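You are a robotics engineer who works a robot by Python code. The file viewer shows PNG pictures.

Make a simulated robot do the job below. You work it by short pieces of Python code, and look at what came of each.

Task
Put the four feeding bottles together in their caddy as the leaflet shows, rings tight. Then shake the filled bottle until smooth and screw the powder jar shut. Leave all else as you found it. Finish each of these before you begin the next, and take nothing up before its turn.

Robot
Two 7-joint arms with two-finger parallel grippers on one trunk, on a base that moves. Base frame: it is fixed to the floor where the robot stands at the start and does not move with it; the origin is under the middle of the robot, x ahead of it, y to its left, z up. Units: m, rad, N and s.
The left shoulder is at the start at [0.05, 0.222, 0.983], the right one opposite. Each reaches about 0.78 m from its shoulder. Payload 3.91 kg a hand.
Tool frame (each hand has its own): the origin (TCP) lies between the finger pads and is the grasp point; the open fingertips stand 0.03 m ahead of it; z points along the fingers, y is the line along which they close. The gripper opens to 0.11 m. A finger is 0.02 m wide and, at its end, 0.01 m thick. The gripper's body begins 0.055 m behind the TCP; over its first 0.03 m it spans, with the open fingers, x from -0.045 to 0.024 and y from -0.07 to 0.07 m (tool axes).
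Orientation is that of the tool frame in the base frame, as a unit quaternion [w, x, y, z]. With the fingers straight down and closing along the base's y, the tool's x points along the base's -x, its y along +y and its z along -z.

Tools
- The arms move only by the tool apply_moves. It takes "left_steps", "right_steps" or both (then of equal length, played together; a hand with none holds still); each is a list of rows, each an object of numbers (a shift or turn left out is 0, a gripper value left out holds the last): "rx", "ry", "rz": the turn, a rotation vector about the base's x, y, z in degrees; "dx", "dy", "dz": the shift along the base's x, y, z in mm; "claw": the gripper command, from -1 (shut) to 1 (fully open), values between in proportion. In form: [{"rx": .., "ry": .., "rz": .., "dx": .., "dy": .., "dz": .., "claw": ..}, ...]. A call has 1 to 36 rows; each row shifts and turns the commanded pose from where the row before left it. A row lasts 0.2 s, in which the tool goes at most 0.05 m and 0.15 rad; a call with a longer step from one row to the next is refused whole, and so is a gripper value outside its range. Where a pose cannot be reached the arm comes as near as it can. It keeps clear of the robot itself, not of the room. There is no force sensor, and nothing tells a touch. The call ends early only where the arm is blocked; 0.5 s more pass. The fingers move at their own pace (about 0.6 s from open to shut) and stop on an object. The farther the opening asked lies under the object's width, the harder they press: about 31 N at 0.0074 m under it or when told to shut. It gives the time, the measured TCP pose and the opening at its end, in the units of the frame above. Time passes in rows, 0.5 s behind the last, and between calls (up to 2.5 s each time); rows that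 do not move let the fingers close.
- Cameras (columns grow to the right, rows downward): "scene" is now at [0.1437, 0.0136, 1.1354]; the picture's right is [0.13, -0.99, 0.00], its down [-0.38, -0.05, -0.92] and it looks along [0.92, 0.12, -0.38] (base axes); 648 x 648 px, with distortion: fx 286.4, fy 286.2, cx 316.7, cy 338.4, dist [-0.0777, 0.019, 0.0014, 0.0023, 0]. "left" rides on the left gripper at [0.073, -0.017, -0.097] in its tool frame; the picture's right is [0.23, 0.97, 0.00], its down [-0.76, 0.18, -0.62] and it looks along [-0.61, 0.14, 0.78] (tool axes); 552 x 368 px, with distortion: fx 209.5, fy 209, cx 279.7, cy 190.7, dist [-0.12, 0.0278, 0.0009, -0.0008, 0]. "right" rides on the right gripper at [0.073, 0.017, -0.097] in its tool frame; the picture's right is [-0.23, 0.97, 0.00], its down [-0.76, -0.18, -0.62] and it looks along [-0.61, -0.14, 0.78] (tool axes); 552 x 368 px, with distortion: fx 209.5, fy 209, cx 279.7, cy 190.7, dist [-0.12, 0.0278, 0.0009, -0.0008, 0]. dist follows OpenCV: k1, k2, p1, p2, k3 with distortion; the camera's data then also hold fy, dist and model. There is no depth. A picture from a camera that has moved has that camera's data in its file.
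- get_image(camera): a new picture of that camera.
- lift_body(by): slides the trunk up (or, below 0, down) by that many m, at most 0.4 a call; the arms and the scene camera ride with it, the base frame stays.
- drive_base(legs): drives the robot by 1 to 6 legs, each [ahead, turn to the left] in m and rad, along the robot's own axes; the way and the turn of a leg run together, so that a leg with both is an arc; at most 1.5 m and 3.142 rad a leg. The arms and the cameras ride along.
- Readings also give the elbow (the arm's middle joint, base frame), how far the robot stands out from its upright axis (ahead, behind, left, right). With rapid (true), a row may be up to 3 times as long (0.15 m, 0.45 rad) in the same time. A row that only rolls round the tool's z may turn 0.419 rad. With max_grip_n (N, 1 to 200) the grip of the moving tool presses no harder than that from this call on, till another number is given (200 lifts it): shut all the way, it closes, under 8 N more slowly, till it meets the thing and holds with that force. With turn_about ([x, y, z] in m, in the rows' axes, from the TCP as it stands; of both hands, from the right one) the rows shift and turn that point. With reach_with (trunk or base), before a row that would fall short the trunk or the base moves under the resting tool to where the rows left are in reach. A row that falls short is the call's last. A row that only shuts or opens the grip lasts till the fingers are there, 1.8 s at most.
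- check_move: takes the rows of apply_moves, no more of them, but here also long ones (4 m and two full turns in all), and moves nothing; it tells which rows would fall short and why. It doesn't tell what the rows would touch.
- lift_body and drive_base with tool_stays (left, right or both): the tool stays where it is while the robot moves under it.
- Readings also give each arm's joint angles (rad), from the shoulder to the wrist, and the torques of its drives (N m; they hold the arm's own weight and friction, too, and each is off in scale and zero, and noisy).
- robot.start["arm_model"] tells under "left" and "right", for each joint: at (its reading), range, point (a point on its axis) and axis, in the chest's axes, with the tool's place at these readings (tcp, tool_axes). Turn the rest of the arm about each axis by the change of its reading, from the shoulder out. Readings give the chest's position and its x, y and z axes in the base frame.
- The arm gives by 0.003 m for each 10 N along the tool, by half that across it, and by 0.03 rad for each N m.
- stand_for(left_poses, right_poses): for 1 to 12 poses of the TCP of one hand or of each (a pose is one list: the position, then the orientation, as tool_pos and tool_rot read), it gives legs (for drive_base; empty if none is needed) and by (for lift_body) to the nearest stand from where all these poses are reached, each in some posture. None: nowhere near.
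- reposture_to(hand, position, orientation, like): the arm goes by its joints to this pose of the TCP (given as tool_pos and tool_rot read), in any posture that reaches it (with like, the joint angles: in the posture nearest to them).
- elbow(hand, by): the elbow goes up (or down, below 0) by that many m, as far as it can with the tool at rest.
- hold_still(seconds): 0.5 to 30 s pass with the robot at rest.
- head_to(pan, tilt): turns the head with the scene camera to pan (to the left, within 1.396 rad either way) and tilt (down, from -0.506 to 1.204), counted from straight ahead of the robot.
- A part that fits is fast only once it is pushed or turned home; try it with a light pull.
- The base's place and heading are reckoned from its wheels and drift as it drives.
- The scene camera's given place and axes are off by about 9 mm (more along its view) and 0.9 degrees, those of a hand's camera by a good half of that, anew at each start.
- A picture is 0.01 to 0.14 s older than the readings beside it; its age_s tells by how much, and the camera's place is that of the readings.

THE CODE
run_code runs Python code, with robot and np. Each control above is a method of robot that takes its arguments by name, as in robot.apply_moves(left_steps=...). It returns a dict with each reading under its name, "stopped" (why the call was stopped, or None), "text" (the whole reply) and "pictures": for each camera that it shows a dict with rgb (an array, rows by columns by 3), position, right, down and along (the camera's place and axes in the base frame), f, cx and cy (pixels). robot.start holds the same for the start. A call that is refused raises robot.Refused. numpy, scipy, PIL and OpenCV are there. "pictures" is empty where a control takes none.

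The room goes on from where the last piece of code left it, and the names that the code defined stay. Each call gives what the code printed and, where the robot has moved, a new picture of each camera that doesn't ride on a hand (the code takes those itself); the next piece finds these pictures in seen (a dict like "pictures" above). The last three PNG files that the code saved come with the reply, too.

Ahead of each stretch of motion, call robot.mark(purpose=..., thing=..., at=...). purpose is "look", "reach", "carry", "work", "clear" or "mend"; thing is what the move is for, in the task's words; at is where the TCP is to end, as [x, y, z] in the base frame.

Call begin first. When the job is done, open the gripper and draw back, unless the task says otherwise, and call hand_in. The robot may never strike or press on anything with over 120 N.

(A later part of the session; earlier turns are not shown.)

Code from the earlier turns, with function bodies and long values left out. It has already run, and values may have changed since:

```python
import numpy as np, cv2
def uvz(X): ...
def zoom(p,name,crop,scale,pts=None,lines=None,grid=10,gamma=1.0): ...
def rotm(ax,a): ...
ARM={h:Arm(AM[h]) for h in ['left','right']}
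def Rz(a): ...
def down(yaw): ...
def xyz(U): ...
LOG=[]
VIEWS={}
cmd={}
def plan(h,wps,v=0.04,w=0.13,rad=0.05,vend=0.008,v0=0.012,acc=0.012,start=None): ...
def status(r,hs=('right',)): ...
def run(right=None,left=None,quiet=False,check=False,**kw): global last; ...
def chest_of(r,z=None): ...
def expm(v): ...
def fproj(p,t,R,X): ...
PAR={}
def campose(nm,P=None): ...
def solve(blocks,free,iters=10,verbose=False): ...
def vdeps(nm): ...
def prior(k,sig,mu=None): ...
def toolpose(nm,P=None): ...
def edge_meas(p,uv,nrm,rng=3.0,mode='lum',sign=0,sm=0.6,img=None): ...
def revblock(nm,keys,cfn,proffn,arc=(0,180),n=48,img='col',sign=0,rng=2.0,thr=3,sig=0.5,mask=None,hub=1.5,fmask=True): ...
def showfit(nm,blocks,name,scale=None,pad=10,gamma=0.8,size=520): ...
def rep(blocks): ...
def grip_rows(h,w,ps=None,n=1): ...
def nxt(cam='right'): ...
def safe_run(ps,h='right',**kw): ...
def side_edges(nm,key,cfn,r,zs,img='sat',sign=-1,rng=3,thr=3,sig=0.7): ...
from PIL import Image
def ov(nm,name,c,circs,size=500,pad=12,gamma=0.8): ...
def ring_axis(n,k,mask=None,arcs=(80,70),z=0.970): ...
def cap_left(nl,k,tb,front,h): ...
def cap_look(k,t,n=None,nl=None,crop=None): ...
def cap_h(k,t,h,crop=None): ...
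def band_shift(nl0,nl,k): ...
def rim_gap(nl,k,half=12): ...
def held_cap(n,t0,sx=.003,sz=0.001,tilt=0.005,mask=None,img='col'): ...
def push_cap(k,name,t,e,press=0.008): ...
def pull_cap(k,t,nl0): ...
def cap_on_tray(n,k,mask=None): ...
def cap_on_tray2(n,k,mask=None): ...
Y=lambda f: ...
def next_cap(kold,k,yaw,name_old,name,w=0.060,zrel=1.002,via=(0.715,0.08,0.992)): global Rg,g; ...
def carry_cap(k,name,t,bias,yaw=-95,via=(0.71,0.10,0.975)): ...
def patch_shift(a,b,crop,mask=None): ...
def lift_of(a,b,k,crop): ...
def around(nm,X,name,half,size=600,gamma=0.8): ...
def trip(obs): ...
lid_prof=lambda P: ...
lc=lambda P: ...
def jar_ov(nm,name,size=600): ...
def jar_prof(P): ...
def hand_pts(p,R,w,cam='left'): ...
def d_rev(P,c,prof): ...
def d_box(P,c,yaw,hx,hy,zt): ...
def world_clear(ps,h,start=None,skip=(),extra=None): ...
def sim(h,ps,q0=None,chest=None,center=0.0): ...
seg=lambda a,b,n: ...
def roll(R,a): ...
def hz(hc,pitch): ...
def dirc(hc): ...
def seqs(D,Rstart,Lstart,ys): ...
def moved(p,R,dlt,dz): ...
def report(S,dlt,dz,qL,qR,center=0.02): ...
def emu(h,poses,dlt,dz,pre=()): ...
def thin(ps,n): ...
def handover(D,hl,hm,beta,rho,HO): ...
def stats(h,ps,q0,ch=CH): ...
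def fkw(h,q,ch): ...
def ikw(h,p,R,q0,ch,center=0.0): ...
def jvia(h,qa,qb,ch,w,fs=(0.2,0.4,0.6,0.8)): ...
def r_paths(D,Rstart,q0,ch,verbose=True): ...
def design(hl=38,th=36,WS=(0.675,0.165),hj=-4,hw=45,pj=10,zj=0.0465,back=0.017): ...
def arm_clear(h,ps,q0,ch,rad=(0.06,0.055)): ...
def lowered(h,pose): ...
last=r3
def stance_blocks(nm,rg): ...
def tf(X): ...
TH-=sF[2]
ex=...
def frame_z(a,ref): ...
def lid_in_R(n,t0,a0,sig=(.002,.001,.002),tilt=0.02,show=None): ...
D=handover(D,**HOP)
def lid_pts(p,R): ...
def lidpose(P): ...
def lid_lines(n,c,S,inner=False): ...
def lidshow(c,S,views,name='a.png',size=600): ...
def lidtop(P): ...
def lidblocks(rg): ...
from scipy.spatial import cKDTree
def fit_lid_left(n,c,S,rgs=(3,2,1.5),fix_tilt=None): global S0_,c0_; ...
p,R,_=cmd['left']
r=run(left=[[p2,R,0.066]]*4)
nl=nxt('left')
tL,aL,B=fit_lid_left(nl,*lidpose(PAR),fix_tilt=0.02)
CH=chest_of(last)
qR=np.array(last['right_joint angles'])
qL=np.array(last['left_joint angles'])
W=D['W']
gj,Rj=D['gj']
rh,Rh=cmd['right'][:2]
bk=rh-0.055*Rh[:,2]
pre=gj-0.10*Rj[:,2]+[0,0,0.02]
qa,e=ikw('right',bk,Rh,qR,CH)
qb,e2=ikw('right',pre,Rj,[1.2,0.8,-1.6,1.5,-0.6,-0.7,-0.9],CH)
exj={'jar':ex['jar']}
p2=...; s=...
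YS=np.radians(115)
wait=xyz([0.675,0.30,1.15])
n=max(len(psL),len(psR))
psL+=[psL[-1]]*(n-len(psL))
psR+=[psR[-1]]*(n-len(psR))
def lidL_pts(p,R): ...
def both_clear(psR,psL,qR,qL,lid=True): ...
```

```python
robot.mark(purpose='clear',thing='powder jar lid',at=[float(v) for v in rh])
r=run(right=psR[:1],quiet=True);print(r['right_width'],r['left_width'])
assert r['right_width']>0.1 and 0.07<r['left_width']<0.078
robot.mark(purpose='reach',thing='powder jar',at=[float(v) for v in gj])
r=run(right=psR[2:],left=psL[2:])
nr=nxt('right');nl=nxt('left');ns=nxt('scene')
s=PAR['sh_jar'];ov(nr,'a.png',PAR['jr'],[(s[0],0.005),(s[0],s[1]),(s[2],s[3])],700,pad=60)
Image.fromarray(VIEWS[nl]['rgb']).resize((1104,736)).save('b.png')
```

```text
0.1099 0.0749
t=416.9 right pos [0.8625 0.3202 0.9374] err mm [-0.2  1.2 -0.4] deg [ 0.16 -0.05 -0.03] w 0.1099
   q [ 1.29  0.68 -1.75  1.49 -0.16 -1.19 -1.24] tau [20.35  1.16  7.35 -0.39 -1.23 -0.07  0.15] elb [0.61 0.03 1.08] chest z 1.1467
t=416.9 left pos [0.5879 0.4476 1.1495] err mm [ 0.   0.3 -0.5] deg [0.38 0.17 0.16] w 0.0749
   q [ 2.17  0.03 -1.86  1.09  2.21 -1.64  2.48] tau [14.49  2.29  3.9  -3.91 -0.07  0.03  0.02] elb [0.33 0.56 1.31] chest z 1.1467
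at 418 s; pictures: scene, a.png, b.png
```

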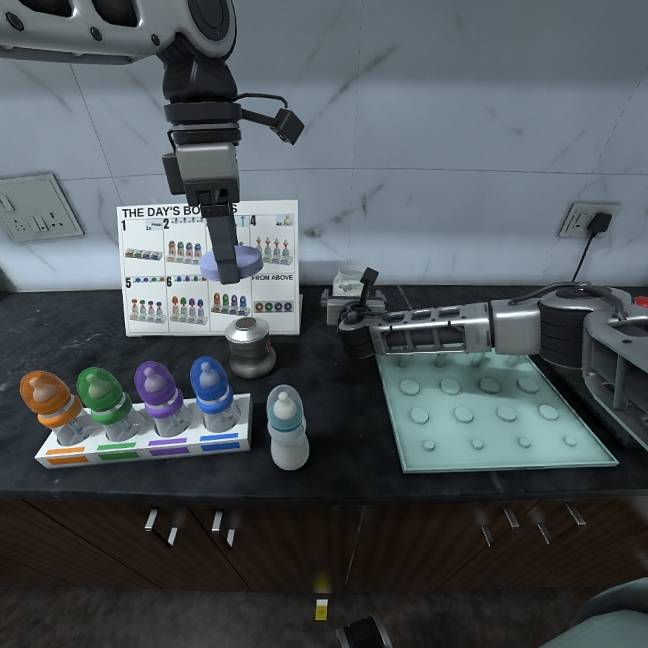

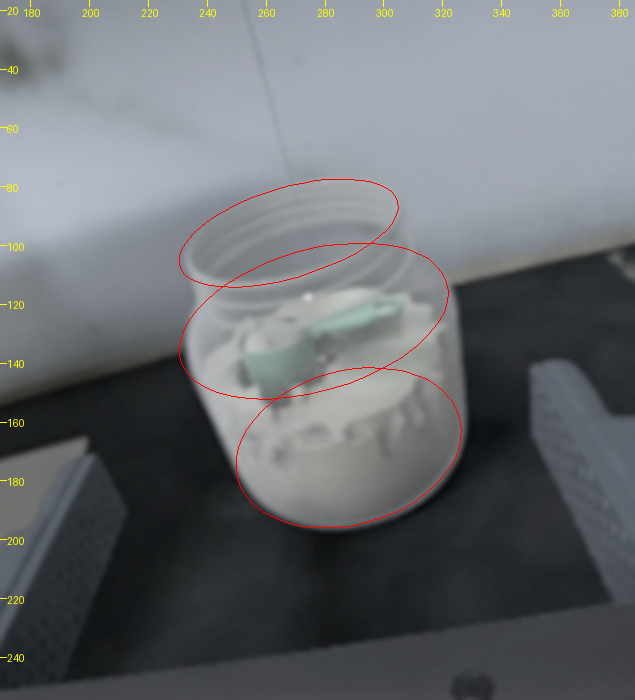

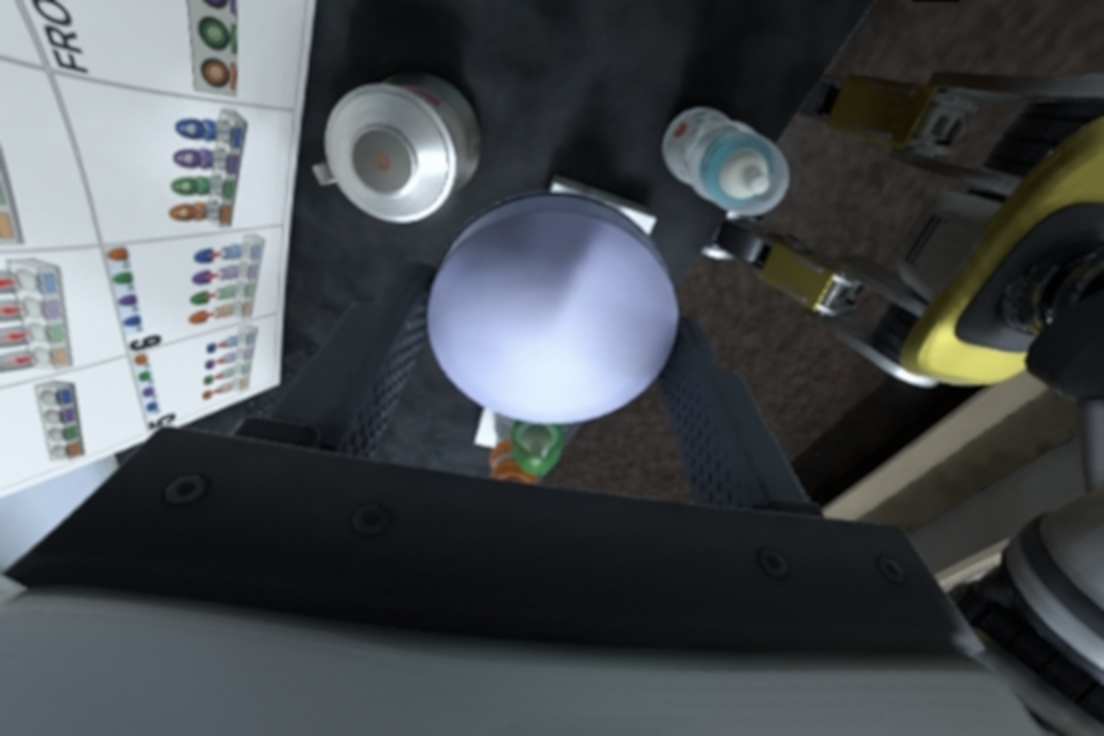

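```python
def fit_jar(n,J0,rgs=(4,2.5,1.5),sig=(.005,.005,.001),show=None,rim=True):
    PAR['jq']=np.array(J0,float);PAR['v_'+n]=np.zeros(6)
    prof=lambda P:[[0.0421,0],[0.0456,0.0025],[0.0471,0.007],[0.0471,0.02]]
    for rg in rgs:
        B=[revblock(n,['jq'],lambda P:P['jq'],prof,arc=(0,80),n=96,img='lum',sign=-1,rng=rg,thr=3)]
        B+=[side_edges(n,['jq'],lambda P:P['jq'],lambda P:0.0471,np.linspace(0.012,0.05,14),rng=rg)] if False else []
        solve(B+[prior('jq',sig,J0)],['jq'],4)
    rep(B);return B
```

```text
at 418 s; pictures: none, as the robot has not moved
```

```python
def fit_jar(n,J0,rgs=(4,2.5,1.5),sig=(.005,.005,.001),show=None,zs=np.linspace(0.012,0.045,14),bottom=True):
    PAR['jq']=np.array(J0,float);PAR['v_'+n]=np.zeros(6)
    prof=lambda P:[[0.0421,0],[0.0456,0.0025],[0.0471,0.007],[0.0471,0.02]]
    for rg in rgs:
        B=[side_edges(n,'jq',lambda P:P['jq'],lambda P:0.0471,zs,img='lum',sign=-1,rng=rg)]
        if bottom: B+=[revblock(n,['jq'],lambda P:P['jq'],prof,arc=(0,70),n=96,img='lum',sign=-1,rng=rg,thr=3)]
        solve(B+[prior('jq',sig,J0)],['jq'],4)
    rep(B)
    if show: showfit(n,B,show,size=700,pad=45)
    x,R=toolpose(n);print('jar',PAR['jq'],'moved mm',((PAR['jq']-J0)*1000).round(1));return PAR['jq'].copy()
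Jn=fit_jar(nr,PAR['jr'],show='a.png')
x,R=toolpose(nr);print('tool vs cmd',(x-cmd['right'][0])*1000, 'jar in dirs along/left',(Jn-PAR['jr'])@dirc(-4)*1000,(Jn-PAR['jr'])@dirc(86)*1000)
ov(nr,'b.png',Jn,[(s[0],0.005),(s[0],s[1]),(s[2],s[3])],700,pad=10)
```

```text
r224 28 rms 0.41 mean -0.28 | r224 38 rms 0.30 mean 0.10 | 
jar [0.9614 0.333  0.8644] moved mm [-0.8 -2.3  0.9]
tool vs cmd [ 0.2062 -0.0406  0.8168] jar in dirs along/left -1.117910701120763 -2.1370719537781047
at 418 s; pictures: a.png, b.png
```

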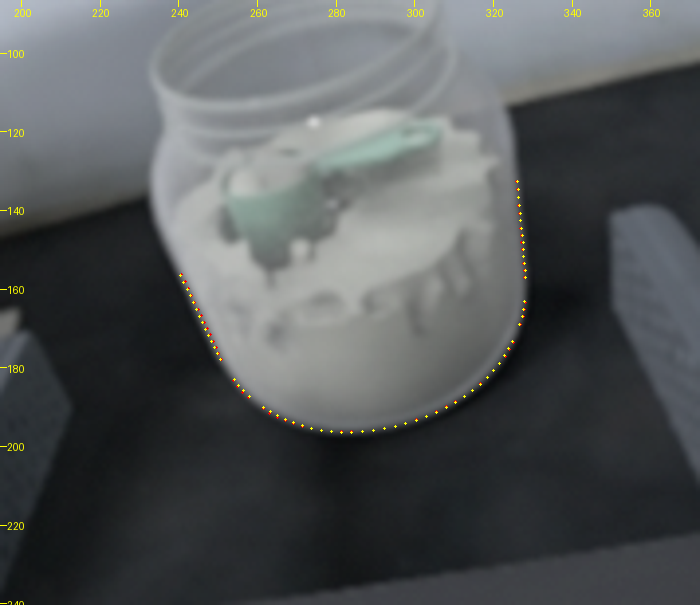

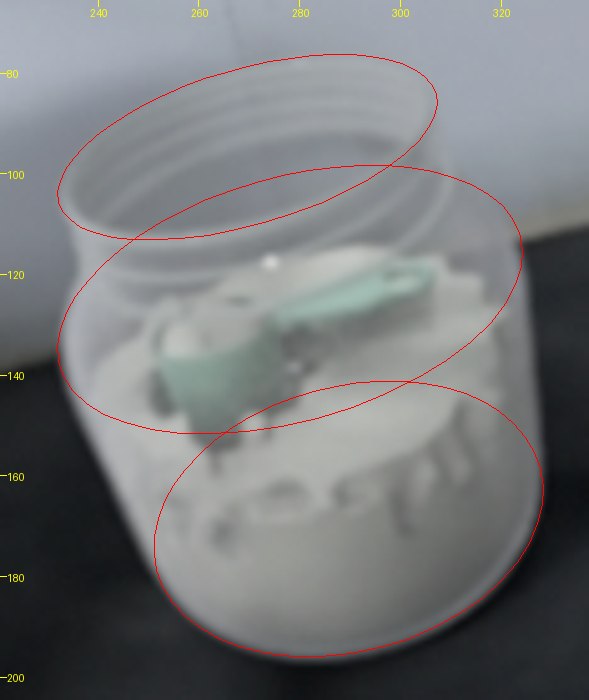

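```python
JARS=Jn.copy();BACK=0.015
gj=np.r_[Jn[:2],0.9105]-BACK*dirc(-4)
ps=plan('right',[(gj-0.05*Rj[:,2]+[0,0,0.002],Rj,0.11),(gj,Rj,0.11)],v=0.028,rad=0.02,vend=0.006)
print(len(ps),world_clear(ps,'right',extra={'jar':(Jn[:2],ex['jar'][1])}),arm_clear('right',ps,np.array(last['right_joint angles']),chest_of(last)))
robot.mark(purpose='reach',thing='powder jar',at=[float(v) for v in gj])
safe_run(ps+grip_rows('right',0.11,ps)+grip_rows('right',0.083,ps,1))
nr=nxt('right');ns=nxt('scene')
Jg=fit_jar(nr,Jn,show='a.png',bottom=False,zs=np.linspace(0.058,0.066,6),rgs=(2,1.5),sig=(.002,.002,.0003))
ov(nr,'b.png',Jn,[(s[0],s[1]),(s[2],s[3]),(0.037,0.083)],900,pad=50)
```

```text
6 {'jar': 8, 'counter': 10, 'Q1': 43, 'steel': 101, 'Q2': 104, 'filled': 143} {'Q1': 17, 'counter': 17, 'Q2': 67, 'filled': 118}
t=419.6 right pos [0.947  0.3307 0.9111] err mm [0.5 0.1 0.6] deg [-0.   -0.16 -0.18] w 0.0927
   q [ 1.25  0.48 -1.73  0.94 -0.19 -0.85 -1.18] tau [23.26  0.69  5.32 -1.26 -0.7  -0.17  0.16] elb [0.61 0.09 1.06] chest z 1.1467
r227 12 rms 0.40 mean -0.10 | 
jar [0.9624 0.3329 0.8644] moved mm [ 1.  -0.1  0. ]
at 420 s; pictures: scene, a.png, b.png
```

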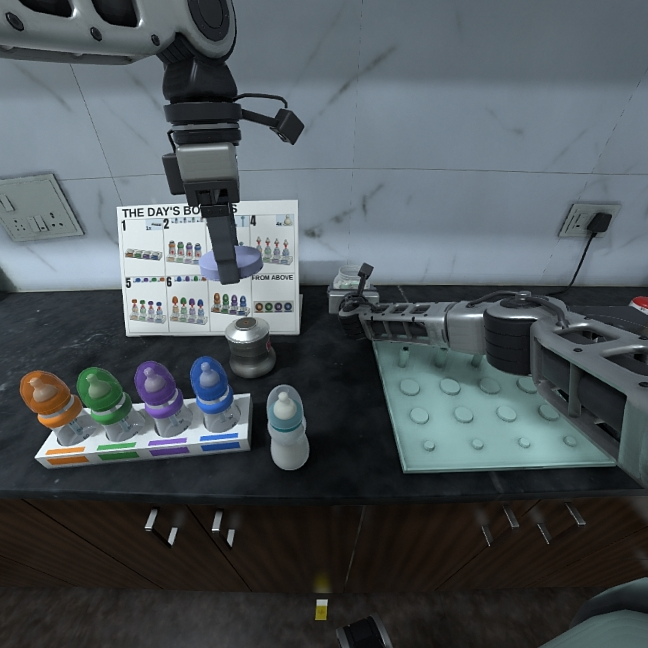

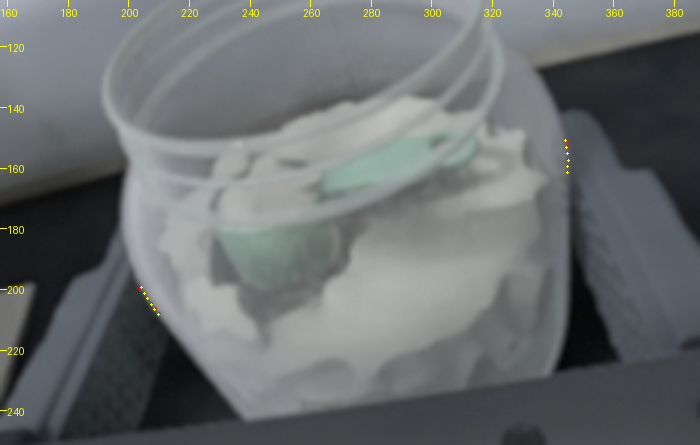

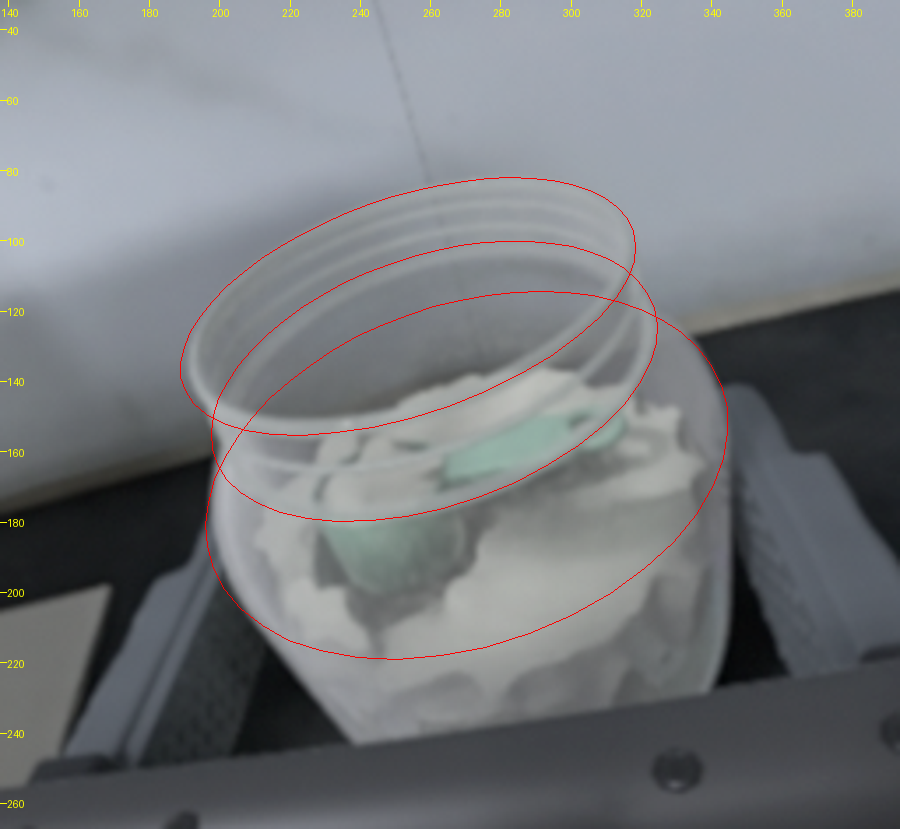

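```python
def neck_fit(n,c,show=None,rgs=(2.5,1.5,1.2),sig=(.003,.003,.002),free_r=False):
    """outer edge of the jar's rim + body sides, jar taken upright"""
    PAR['jq']=np.array(c,float);PAR['v_'+n]=np.zeros(6)
    for rg in rgs:
        B=[revblock(n,['jq','nk'],lambda P:P['jq'],lambda P:[[P['nk'][0],P['nk'][1]]],arc=(0,180),n=96,img='lum',sign=-1,rng=rg,thr=1.2,fmask=False),
           side_edges(n,'jq',lambda P:P['jq'],lambda P:0.0471,np.linspace(0.056,0.066,6),img='lum',sign=-1,rng=rg)]
        solve(B+[prior('jq',sig,c)],['jq']+(['nk'] if free_r else []),4)
    rep(B)
    if show: showfit(n,B,show,size=800,pad=15)
    return PAR['jq'].copy()
PAR['nk']=np.array([0.0345,0.0955])
Jg=neck_fit(nr,Jn,show='a.png',sig=(.003,.003,.0002),free_r=True);print(Jg,PAR['nk'])
x,R=toolpose(nr);tJ=R.T@(Jg-x);aJ=R.T@np.array([0,0,1.]);print('jar base in R',tJ*1000,aJ);nrJ=nr
CH=chest_of(last);qR=np.array(last['right_joint angles']);qL=np.array(last['left_joint angles'])
W=xyz([0.675,0.172,0.8645]);Rw=hz(45,10)
gw=np.r_[W[:2],gj[2]]-BACK*dirc(45)
mid=(gj+gw)/2
psR=plan('right',[(gj+[0,0,0.05]-0.02*dirc(-4),Rj,None),(mid+[0,0,0.058],hz(14,10),None),(gw+[0,0,0.04],Rw,None),(gw+[0,0,0.004],Rw,None)],v=0.035,rad=[0.03,0.05,0.025],v0=0.008,vend=0.006)
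qR1,s_=stats('right',psR,qR,CH);print(s_,world_clear(psR,'right'),arm_clear('right',psR,qR,CH))
pl=plan('left',[(W+[0,0,0.225],None,None),(W+[0,0,0.165],None,None)],v=0.03,rad=0.04)
psL=[list(cmd['left'])]*(len(psR)+2-len(pl))+pl;psR2=psR+[[gw+[0,0,0.0012],Rw,0.083],[gw+[0,0,-0.0005],Rw,0.083]]
print(stats('left',psL,qL,CH)[1]);print(both_clear(psR2,psL,qR,qL).T)
print('jar top vs lid bottom',[ (round(float(np.linalg.norm((a[0]+a[1]@tJ-b[0])[:2])),3),round(float(b[0][2]-0.03-(a[0]+a[1]@tJ)[2]-0.096),3)) for a,b in zip(psR2,psL)][-10:])
c=run(right=psR2,left=psL,check=True)
```

```text
r227 78 rms 0.51 mean -0.20 | r227 10 rms 0.80 mean -0.01 | 
[0.9619 0.3332 0.8644] [0.0347 0.096 ]
jar base in R [-43.9366  -0.6946  22.1427] [ 0.985   0.0012 -0.1726]
n=15 end [ 1.12  1.13 -1.92  2.25 -0.85 -0.8  -1.14] maxdq 0.20 margin 0.21(j4) err 0.0000 elbow [ 0.52 -0.23  1.08] minz 1.06 {'counter': 13, 'Q1': 22, 'filled': 35, 'steel': 75, 'Q2': 84, 'caddy': 88} {'counter': 21, 'Q1': 22, 'Q2': 70, 'filled': 99}
n=17 end [ 1.98 -0.31 -1.93  0.98  2.17 -1.42  2.66] maxdq 0.07 margin 0.09(j2) err 0.0000 elbow [0.48 0.38 1.25] minz 1.25
[[219 204 184 181 176 169 165 165 154 134 101  73  49  32  28  26  25]
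 [212 196 172 161 156 157 149 146 135 110  85  65  50  37  34  34  35]
 [191 179 158 151 149 151 159 176 183 180 172 158 143 128 119 114 112]
 [350 331 307 292 279 268 263 264 256 238 219 204 199 186 172 161 156]]
jar top vs lid bottom [(0.204, 0.107), (0.169, 0.105), (0.127, 0.099), (0.082, 0.09), (0.047, 0.082), (0.019, 0.082), (0.004, 0.072), (0.001, 0.058), (0.001, 0.046), (0.001, 0.041)]
17 rows: every row is in reach
at 420 s; pictures: scene, a.png
```

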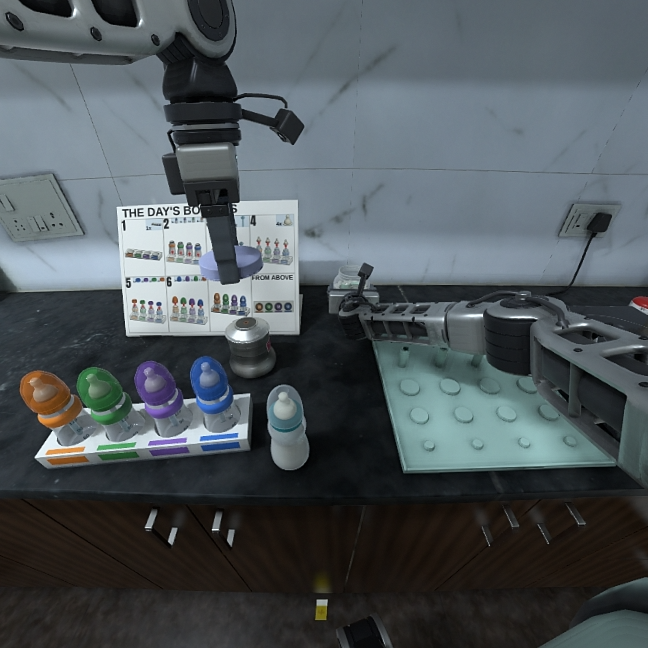

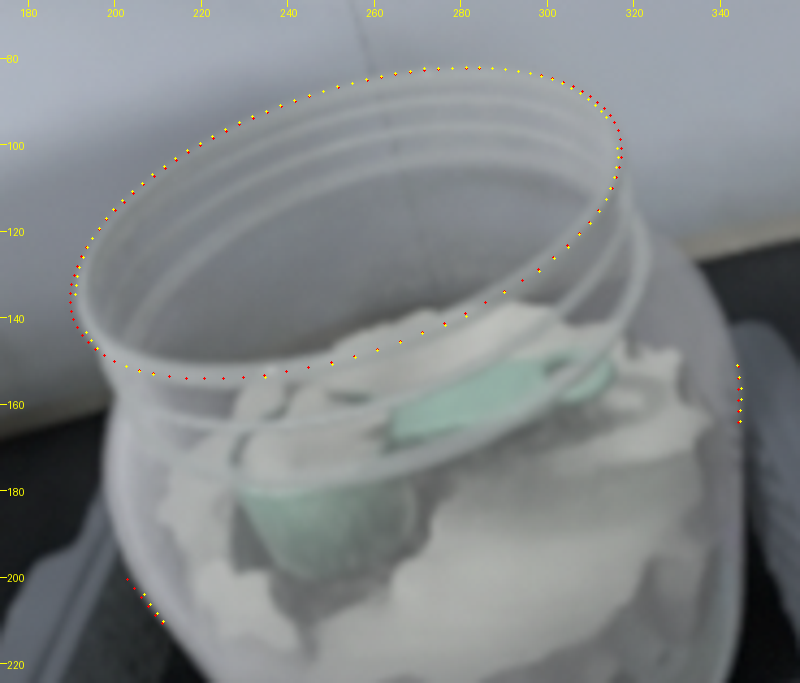

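```python
robot.mark(purpose='carry',thing='powder jar',at=[float(v) for v in gw])
r=run(right=psR2,left=psL)
nr=nxt('right');nl=nxt('left');ns=nxt('scene')
Image.fromarray(VIEWS[nr]['rgb']).resize((1104,736)).save('a.png')
Image.fromarray(VIEWS[nl]['rgb']).resize((1104,736)).save('b.png')
```

```text
t=425.0 right pos [0.6092 0.3099 0.9167] err mm [-0.2 -0.   6.7] deg [ 0.17 -0.15 -0.11] w 0.0927
   q [ 1.14  1.13 -1.96  2.25 -0.86 -0.82 -1.13] tau [ 8.1   0.95  1.69 -0.46  0.65  0.5  -0.12] elb [ 0.56 -0.1   1.08] chest z 1.1482
t=425.0 left pos [0.617  0.3245 1.0299] err mm [-0.3  1.8  0.4] deg [ 0.25 -0.03  0.07] w 0.0749
   q [ 1.98 -0.3  -1.93  0.98  2.16 -1.42  2.66] tau [13.3   2.97  3.8  -3.7  -0.07 -0.1  -0.01] elb [0.38 0.49 1.25] chest z 1.1482
at 426 s; pictures: scene, a.png, b.png
```

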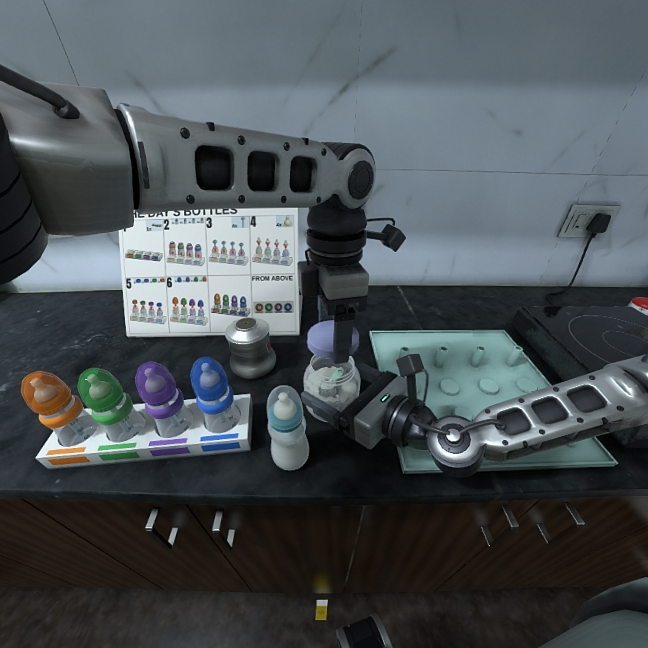

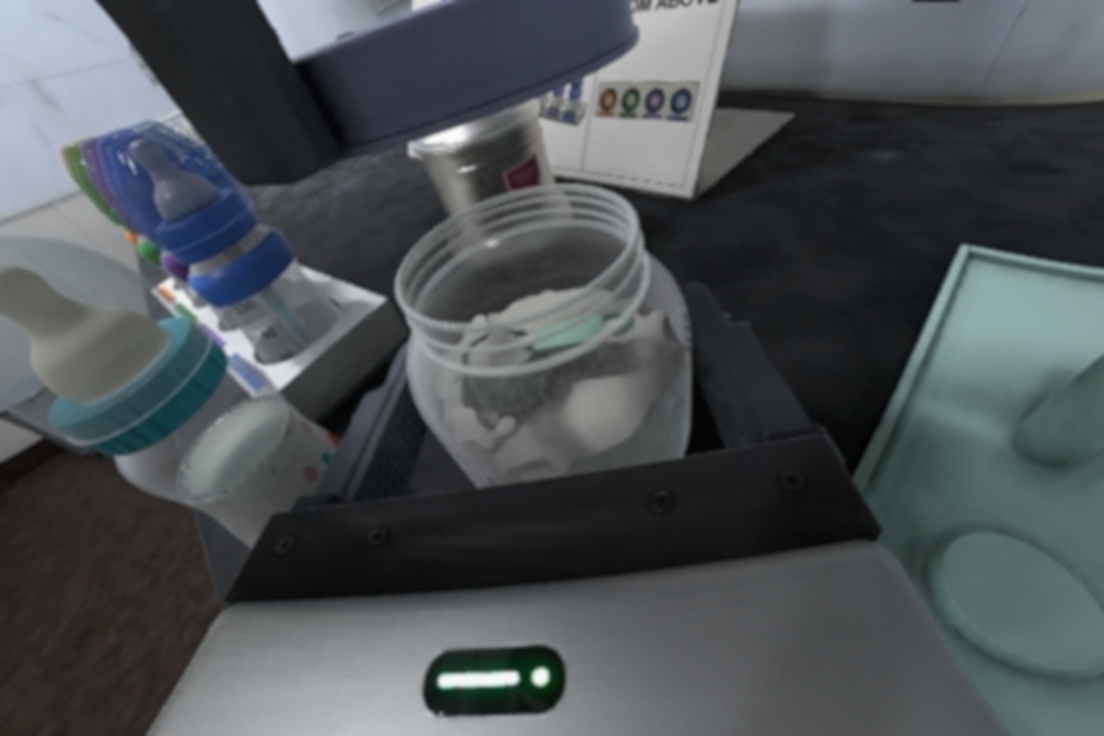

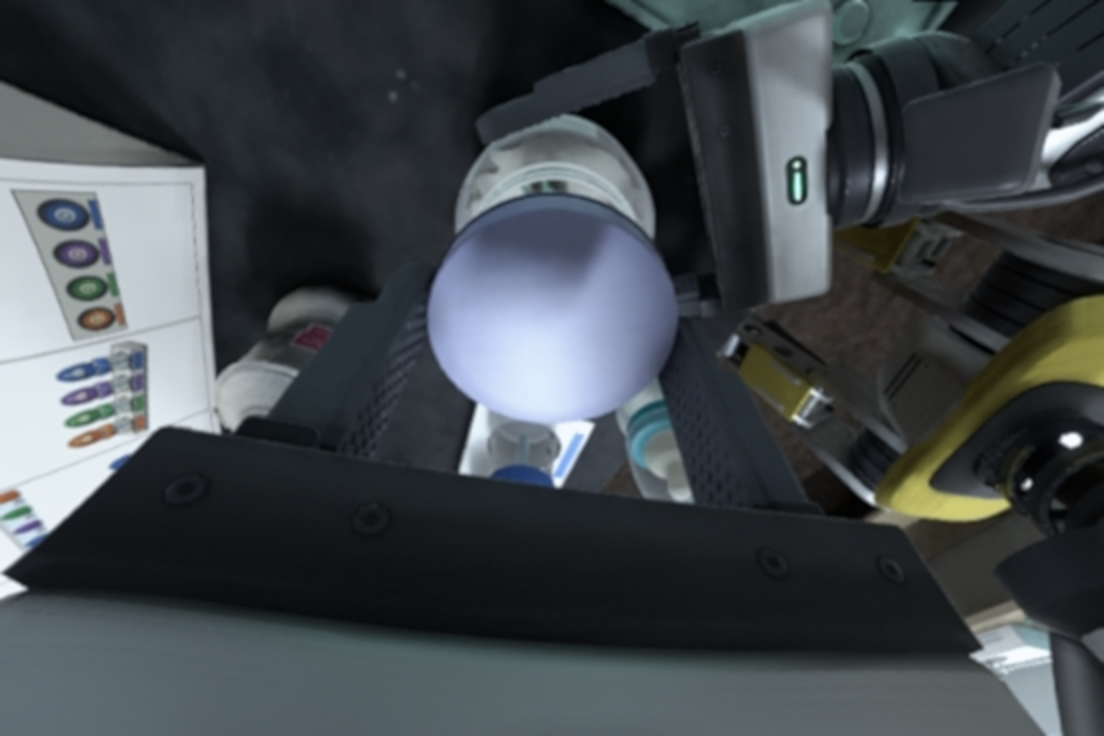

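```python
x,R=toolpose(nr);print('tool',x)
J0=np.r_[(x+R@tJ)[:2],0.8645];PAR['jt']=np.r_[J0,0,0]
for n in [nr,nl,ns]: PAR['v_'+n]=np.zeros(6)
def jarpose(P): return P['jt'][:3],expm([P['jt'][3],P['jt'][4],0])
def jar_lines(n,c,S,rings=((0.0471,0.007),(0.0471,0.066),(0.037,0.083),(0.0347,0.096))):
    A=np.linspace(0,2*np.pi,65);t,R=campose(n);return [fproj(VIEWS[n],t,R,c+np.stack([r*np.cos(A),r*np.sin(A),0*A+z],1)@S.T) for r,z in rings]
def show3(views,linefn,name='a.png',size=620,pad=14):
    ims=[]
    for n in views:
        L=linefn(n);U=np.vstack(L);m=(U.min(0)+U.max(0))/2;h=max(U.max(0)-U.min(0))/2+pad
        crop=tuple(int(v) for v in (m[0]-h,m[1]-h,m[0]+h,m[1]+h));zoom(VIEWS[n],'_t.bmp',crop,size/(2*h),lines=L,gamma=0.75,grid=20);ims.append(Image.open('_t.bmp').copy())
    im=Image.new('RGB',(sum(i.width for i in ims),max(i.height for i in ims)));x=0
    for i in ims: im.paste(i,(x,0));x+=i.width
    im.save(name)
show3([nr,nl,ns],lambda n:jar_lines(n,*jarpose(PAR)))
zoom(VIEWS[ns],'b.png',(270,310,500,490),5,grid=20,gamma=0.6)
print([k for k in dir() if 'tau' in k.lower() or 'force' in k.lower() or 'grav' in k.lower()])
```

```text
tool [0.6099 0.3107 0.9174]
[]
at 426 s; pictures: a.png, b.png
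```

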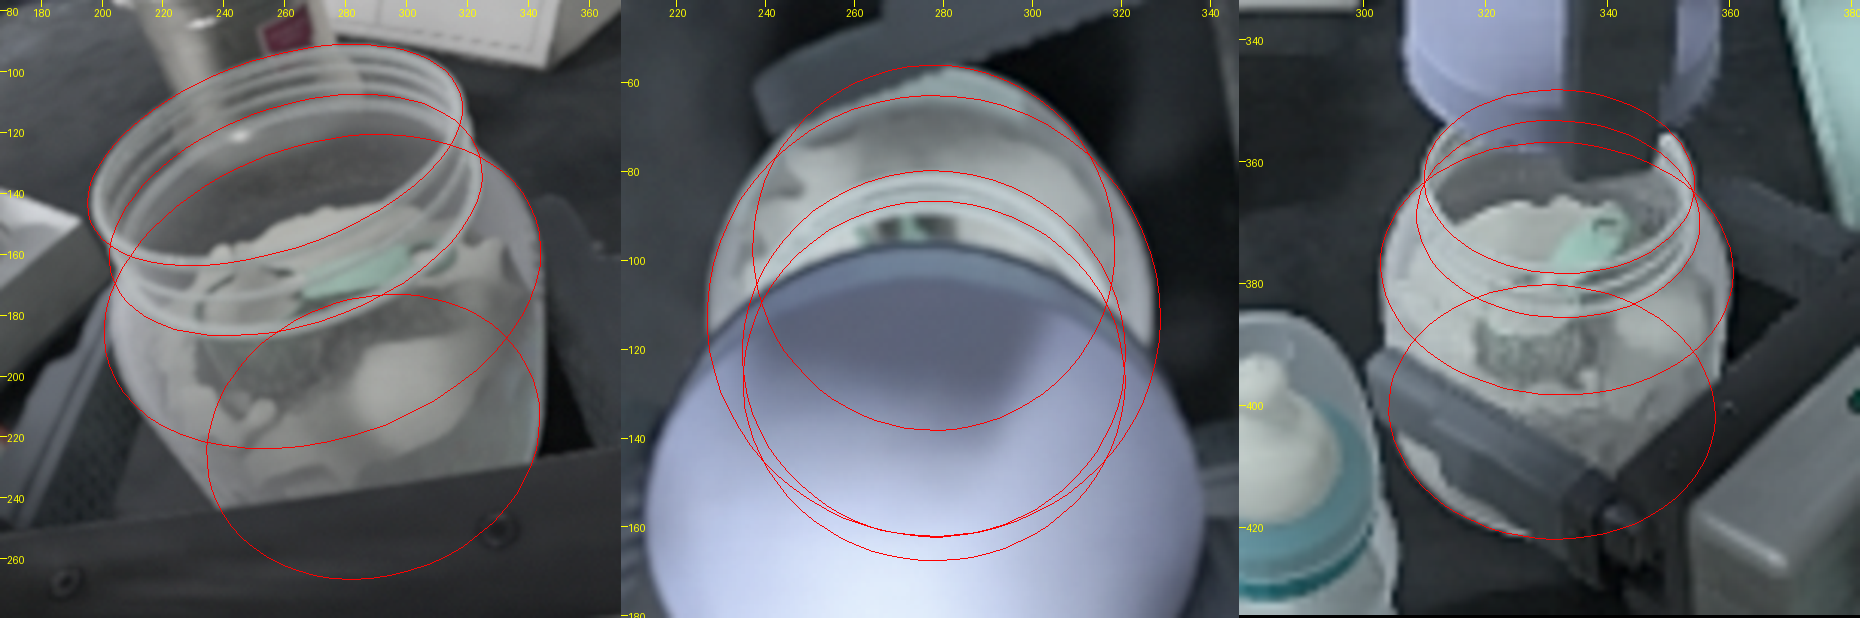

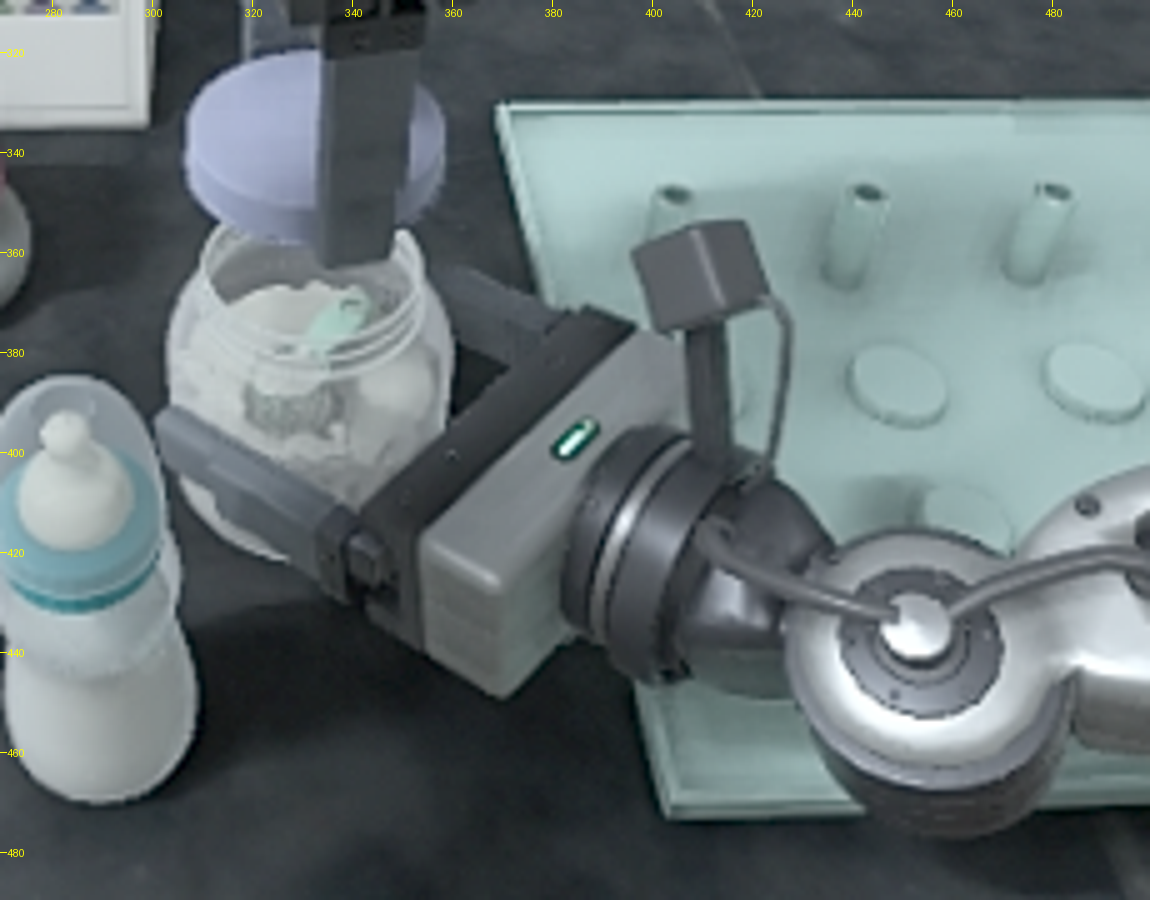

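```python
def regress(h,q):
    """gravity regressor: per link, mass (at joint point) and first moments"""
    A_=ARM[h];R=np.eye(3);t=np.zeros(3);P=[];Ax=[];Rs=[]
    for i in range(7):
        P.append(R@A_.pt[i]+t);Ax.append(R@A_.ax[i]);Ri=rotm(A_.ax[i],q[i]-A_.at[i]);ti=A_.pt[i]-Ri@A_.pt[i];t=R@ti+t;R=R@Ri;Rs.append(R)
    Y=np.zeros((7,28));g=np.array([0,0,9.81])
    for j in range(7):
        for l in range(j,7):
            Y[j,4*l]=Ax[j]@np.cross(P[l]-P[j],g)
            for k in range(3): Y[j,4*l+1+k]=Ax[j]@np.cross(Rs[l][:,k],g)
    return Y
def grav_fit(h,idx):
    Ys=np.array([regress(h,np.array(LOG[i][0][h+'_joint angles'])) for i in idx]);T=np.array([LOG[i][0][h+'_joint torques'] for i in idx])
    sg=np.array([.8,.8,.5,.5,.15,.15,.1]);A=np.concatenate([Ys,np.tile(np.eye(7),(len(idx),1,1))],2);w=np.ones_like(T)
    for it in range(10):
        Aw=(A*(w/sg)[...,None]).reshape(-1,35);p=np.linalg.solve(Aw.T@Aw+1e-2*np.eye(35),Aw.T@(T*w/sg).ravel());res=T-A@p;w=1/np.sqrt(1+(res/sg)**2)
    return p,res
idx=list(range(len(LOG)));GP,res=grav_fit('right',idx)
print('median abs res',np.median(np.abs(res),0).round(2))
for i in range(-6,0): print(LOG[i][0]['t'],res[i].round(2))
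q=np.array(last['right_joint angles']);x_,R_,P_,A_=ARM['right'].fk(q,True)
for nm_,pt in [('jar',x_+0.015*R_[:,2]),('body',x_-0.07*R_[:,2]),('wrist',P_[5])]:
    print(nm_,'torque per 10 N up',np.array([-A_[j]@np.cross(pt-P_[j],[0,0,10.]) if not(nm_=='wrist' and j>=5) else 0 for j in range(7)]).round(2))
print('wrist',uvz(CH[0]+CH[1]@P_[5]).round(3),'j6 axis',(Rz(TH).T@CH[1]@A_[5]).round(2))
```

```text
median abs res [0.46 0.38 0.24 0.17 0.04 0.04 0.04]
410.3 [ 0.24 -0.15  0.44  0.04 -0.04  0.04 -0.03]
411.5 [ 0.28 -0.36  0.38  0.04 -0.03  0.05 -0.03]
412.1 [ 0.05  0.12  0.61  0.06 -0.07  0.07  0.  ]
416.9 [ 1.03  0.01  0.63  0.44 -0.38 -0.05  0.01]
419.6 [ 1.97 -0.4  -0.19  0.17  0.01 -0.08  0.02]
425.0 [-4.16 -1.99 -4.08 -1.66  1.33  0.64 -0.26]
jar torque per 10 N up [-3.84  0.33 -3.78 -1.95  1.34  0.86  0.  ]
body torque per 10 N up [-3.11  0.17 -2.96 -1.79  0.78  0.5   0.  ]
wrist torque per 10 N up [-2.07 -0.07 -1.8  -1.56 -0.    0.    0.  ]
wrist [0.531 0.03  0.947] j6 axis [-0.19  0.41  0.89]
at 426 s; pictures: none, as the robot has not moved
```

```python
def lidW(P):   # rim centre, frame with z up (toward the top face)
    return P['lw'][:3],expm([P['lw'][3],P['lw'][4],0])
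def lidW_lines(n,c,S):
    A=np.linspace(0,2*np.pi,65);t,R=campose(n);return [fproj(VIEWS[n],t,R,c+np.stack([r*np.cos(A),r*np.sin(A),0*A+z],1)@S.T) for r,z in((0.038,0),(0.0377,0.0135))]
def init_lid(nl):
    x,R=toolpose(nl);a=-R@aL;PAR['lw']=np.r_[x+R@tL,-a[1],a[0]]
init_lid(nl);print(PAR['lw'])
show3([nr,nl,ns],lambda n:jar_lines(n,*jarpose(PAR),rings=((0.0471,0.066),(0.037,0.083),(0.0347,0.096)))+lidW_lines(n,*lidW(PAR)),pad=6)
print(tL,aL)
```

```text
[ 0.6175  0.3246  0.9995  0.03   -0.0095]
[-0.0003  0.0001  0.03  ] [-0.0196 -0.0205  0.9996]
at 426 s; pictures: a.png
```

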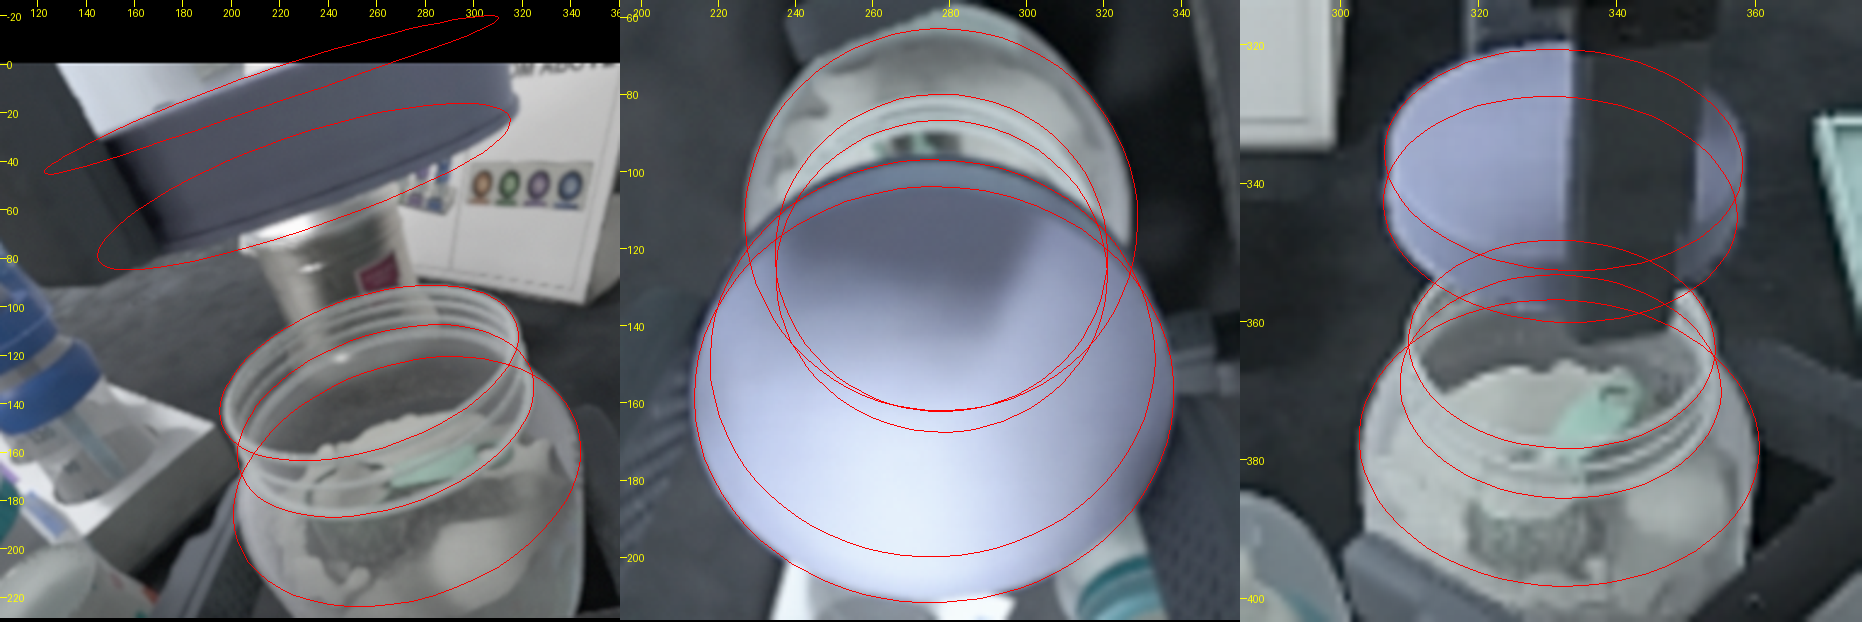

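```python
def curveblock(n,keys,cfn,img='col',sign=0,rng=2,thr=3,sig=0.5,mask=None,outfn=None):
    """cfn(P)->(X,T,O): points, tangents, outward directions"""
    p=VIEWS[n];t,R=campose(n);X,T,O=cfn(PAR);uv=fproj(p,t,R,X);tn=fproj(p,t,R,X+T*1e-4)-uv;tn/=np.linalg.norm(tn,axis=1)[:,None];nn=np.stack([-tn[:,1],tn[:,0]],1)
    nn*=np.sign(((fproj(p,t,R,X+O*1e-4)-uv)*nn).sum(1))[:,None]
    o,st=edge_meas(p,uv,nn,rng,img,sign);ok=st>thr
    if mask is not None: ok&=mask(uv,X)
    m=(uv+nn*o[:,None])[ok];nn=nn[ok]
    def f(P): return ((fproj(p,*campose(n,P),cfn(P)[0][ok])-m)*nn).sum(1)/sig
    f.m=m;f.nm=n;f.uv=lambda:fproj(p,*campose(n),cfn(PAR)[0]);f.sig=sig
    return (vdeps(n)+list(keys),f,1.5)
def ringc(n,posef,r,z,arc,out='rad',k=40):
    t,_=campose(n);c,S=posef(PAR);C=S.T@(t-c);ph=np.arctan2(C[1],C[0])+np.radians(np.linspace(arc[0],arc[1],k))
    e=np.stack([np.cos(ph),np.sin(ph),0*ph],1);tt=np.stack([-np.sin(ph),np.cos(ph),0*ph],1)
    def cf(P):
        c,S=posef(P);rr=r(P) if callable(r) else r;zz=z(P) if callable(z) else z
        return c+(e*rr+[0,0,zz])@S.T,tt@S.T,(e if out=='rad' else np.tile([0,0,out],(k,1)))@S.T
    return cf
def sidec(n,posef,r,zs,sides=(1,-1)):
    def cf(P):
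        t,_=campose(n,P);c,S=posef(P);C=S.T@(t-c);ph=np.arctan2(C[1],C[0]);a=np.arccos(r/np.hypot(C[0],C[1]))
        e=np.array([[np.cos(ph+s*a),np.sin(ph+s*a),0] for s in sides for z in zs]);Z=np.array([[0,0,z] for s in sides for z in zs])
        return c+(e*r+Z)@S.T,np.tile(S[:,2],(len(e),1)),e@S.T
    return cf
def not_finger(n,nl,w=0.075,grow=2):
    """mask: picture points not covered by the left fingers nearer than the point"""
    x,R=toolpose(nl);t,Rc=campose(n);polys=[]
    from scipy.spatial import ConvexHull
    from matplotlib.path import Path
    for s in(1,-1):
        P=x+np.array([[a,s*b,z] for a in(-0.011,0.011) for b in(w/2,w/2+0.012) for z in(-0.03,0.031)])@R.T;U=fproj(VIEWS[n],t,Rc,P);polys.append((U[ConvexHull(U).vertices],np.linalg.norm(P.mean(0)-t)))
    def mk(uv,X):
        ok=np.ones(len(uv),bool)
        for U,d in polys:
            ins=np.array([cv2.pointPolygonTest(U.astype(np.float32),(float(a),float(b)),True)>-grow for a,b in uv]);ok&=~ins
        return ok
    return mk
import cv2
from scipy.spatial import ConvexHull
def not_finger(n,nl,w=0.075,grow=2):
    x,R=toolpose(nl);t,Rc=campose(n);polys=[]
    for s in(1,-1):
        if (s*R[:,1])[:2]@(t-x)[:2]<-0.3*np.linalg.norm((t-x)[:2]): continue
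        P=x+np.array([[a,s*b,z] for a in(-0.011,0.011) for b in(w/2,w/2+0.012) for z in(0.0,0.031)])@R.T;U=fproj(VIEWS[n],t,Rc,P);polys.append(U[ConvexHull(U).vertices].astype(np.float32))
    return lambda uv,X:np.array([all(cv2.pointPolygonTest(U,(float(a),float(b)),True)<-grow for U in polys) for a,b in uv])
def joint_blocks(nr,nl,ns,rg,far=True):
    mr,ms=not_finger(nr,nl),not_finger(ns,nl)
    B=[curveblock(nr,['jt'],ringc(nr,jarpose,0.0347,0.096,(-180,180) if far else (-70,70),k=80),'lum',-1,rg,1.5,mask=mr),
       curveblock(nr,['jt'],sidec(nr,jarpose,0.0471,np.linspace(0.03,0.064,12)),'lum',-1,rg,3,mask=mr),
       curveblock(nr,['lw'],ringc(nr,lidW,0.038,0.0,(-62,62),out=-1),'col',0,rg+1,3,mask=mr),
       curveblock(nr,['lw'],sidec(nr,lidW,0.038,np.linspace(0.002,0.011,6)),'col',0,rg+1,3,mask=mr),
       revblock(nl,['lw'],lidW,lambda P:[[0.038,0],[0.038,0.013],[0.037,0.014]],n=120,img='col',rng=rg,thr=4,fmask=False),
       curveblock(nl,['jt'],ringc(nl,jarpose,0.037,0.083,(-45,45)),'lum',-1,min(rg,1.5),1.5,sig=1.0),
       curveblock(nl,['jt'],sidec(nl,jarpose,0.0471,np.linspace(0.03,0.064,10)),'lum',-1,rg,3),
       revblock(ns,['lw'],lidW,lambda P:[[0.038,0],[0.038,0.013],[0.037,0.014]],n=96,img=[-0.5,-1,1.5],sign=-1,rng=rg,thr=3,fmask=False,mask=ms),
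       curveblock(ns,['jt'],sidec(ns,jarpose,0.0471,np.linspace(0.056,0.066,5)),'lum',-1,rg,3),
       curveblock(ns,['jt'],sidec(ns,jarpose,0.0352,np.linspace(0.088,0.095,4)),'lum',-1,min(rg,1.5),3,mask=ms)]
    return B
def joint_fit(nr,nl,ns,rgs=(3,2,1.5),far=True,use=None):
    for n in(nr,nl,ns): PAR['v_'+n]=np.zeros(6)
    j0,l0=PAR['jt'].copy(),PAR['lw'].copy()
    for rg in rgs:
        B=joint_blocks(nr,nl,ns,rg,far);B=[b for i,b in enumerate(B) if len(b[1].m) and (use is None or i in use)]
        sd=solve(B+[prior('v_'+nl,[.002]*3+[.004]*3),prior('v_'+ns,[.003]*3+[.005]*3),prior('jt',[.004,.004,.002,.005,.005],np.r_[j0[:3],0,0]),prior('lw',[.004]*3+[.03,.03],l0)],['jt','lw','v_'+nl,'v_'+ns],5)
    rep(B);cj,Sj=jarpose(PAR);cl,Sl=lidW(PAR);top=cj+0.096*Sj[:,2]
    print('jar',PAR['jt'][:3],'tilt deg',np.degrees(PAR['jt'][3:]).round(2),'lid',cl,'tilt deg',np.degrees(PAR['lw'][3:]).round(2),'sd',np.degrees(sd['lw'][3:]).round(2));print('lid - neck top mm',((cl-top)*1000).round(2),'v_l',(PAR['v_'+nl]*1000).round(1),'v_s',(PAR['v_'+ns]*1000).round(1));return B,cl-top
def jshow(name='a.png',pad=6): show3([nr,nl,ns],lambda n:jar_lines(n,*jarpose(PAR),rings=((0.0471,0.066),(0.037,0.083),(0.0347,0.096)))+lidW_lines(n,*lidW(PAR)),name,pad=pad)
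PAR['lw'][3:]*=0.3
B,d=joint_fit(nr,nl,ns);jshow()
showfit(nr,B,'b.png',size=900)
x,R=toolpose(nl);print('lid in L',R.T@(lidW(PAR)[0]-x)*1000,R.T@-lidW(PAR)[1][:,2])
```

```text
r229 75 rms 0.45 mean 0.05 | r229 24 rms 0.34 mean -0.18 | r229 27 rms 0.21 mean 0.03 | r229 2 rms 1.36 mean 0.73 | l230 113 rms 0.48 mean -0.10 | l230 40 rms 0.78 mean 0.53 | l230 20 rms 0.64 mean -0.43 | s231 70 rms 0.17 mean -0.02 | s231 10 rms 0.10 mean 0.07 | s231 3 rms 0.50 mean -0.34 | 
jar [0.6175 0.3226 0.8644] tilt deg [-0.26 -0.17] lid [0.6179 0.323  1.0008] tilt deg [ 0.65 -0.45] sd [0.3  0.13]
lid - neck top mm [ 0.68 -0.07 40.4 ] v_l [-0.1 -1.   0.2  0.7  1.6  0.1] v_s [ 0.7 -1.2  0.5  2.8  2.2 -1.1]
lid in L [ 0.6908 -0.1184 29.0399] [-0.002  -0.0122  0.9999]
at 426 s; pictures: a.png, b.png
```

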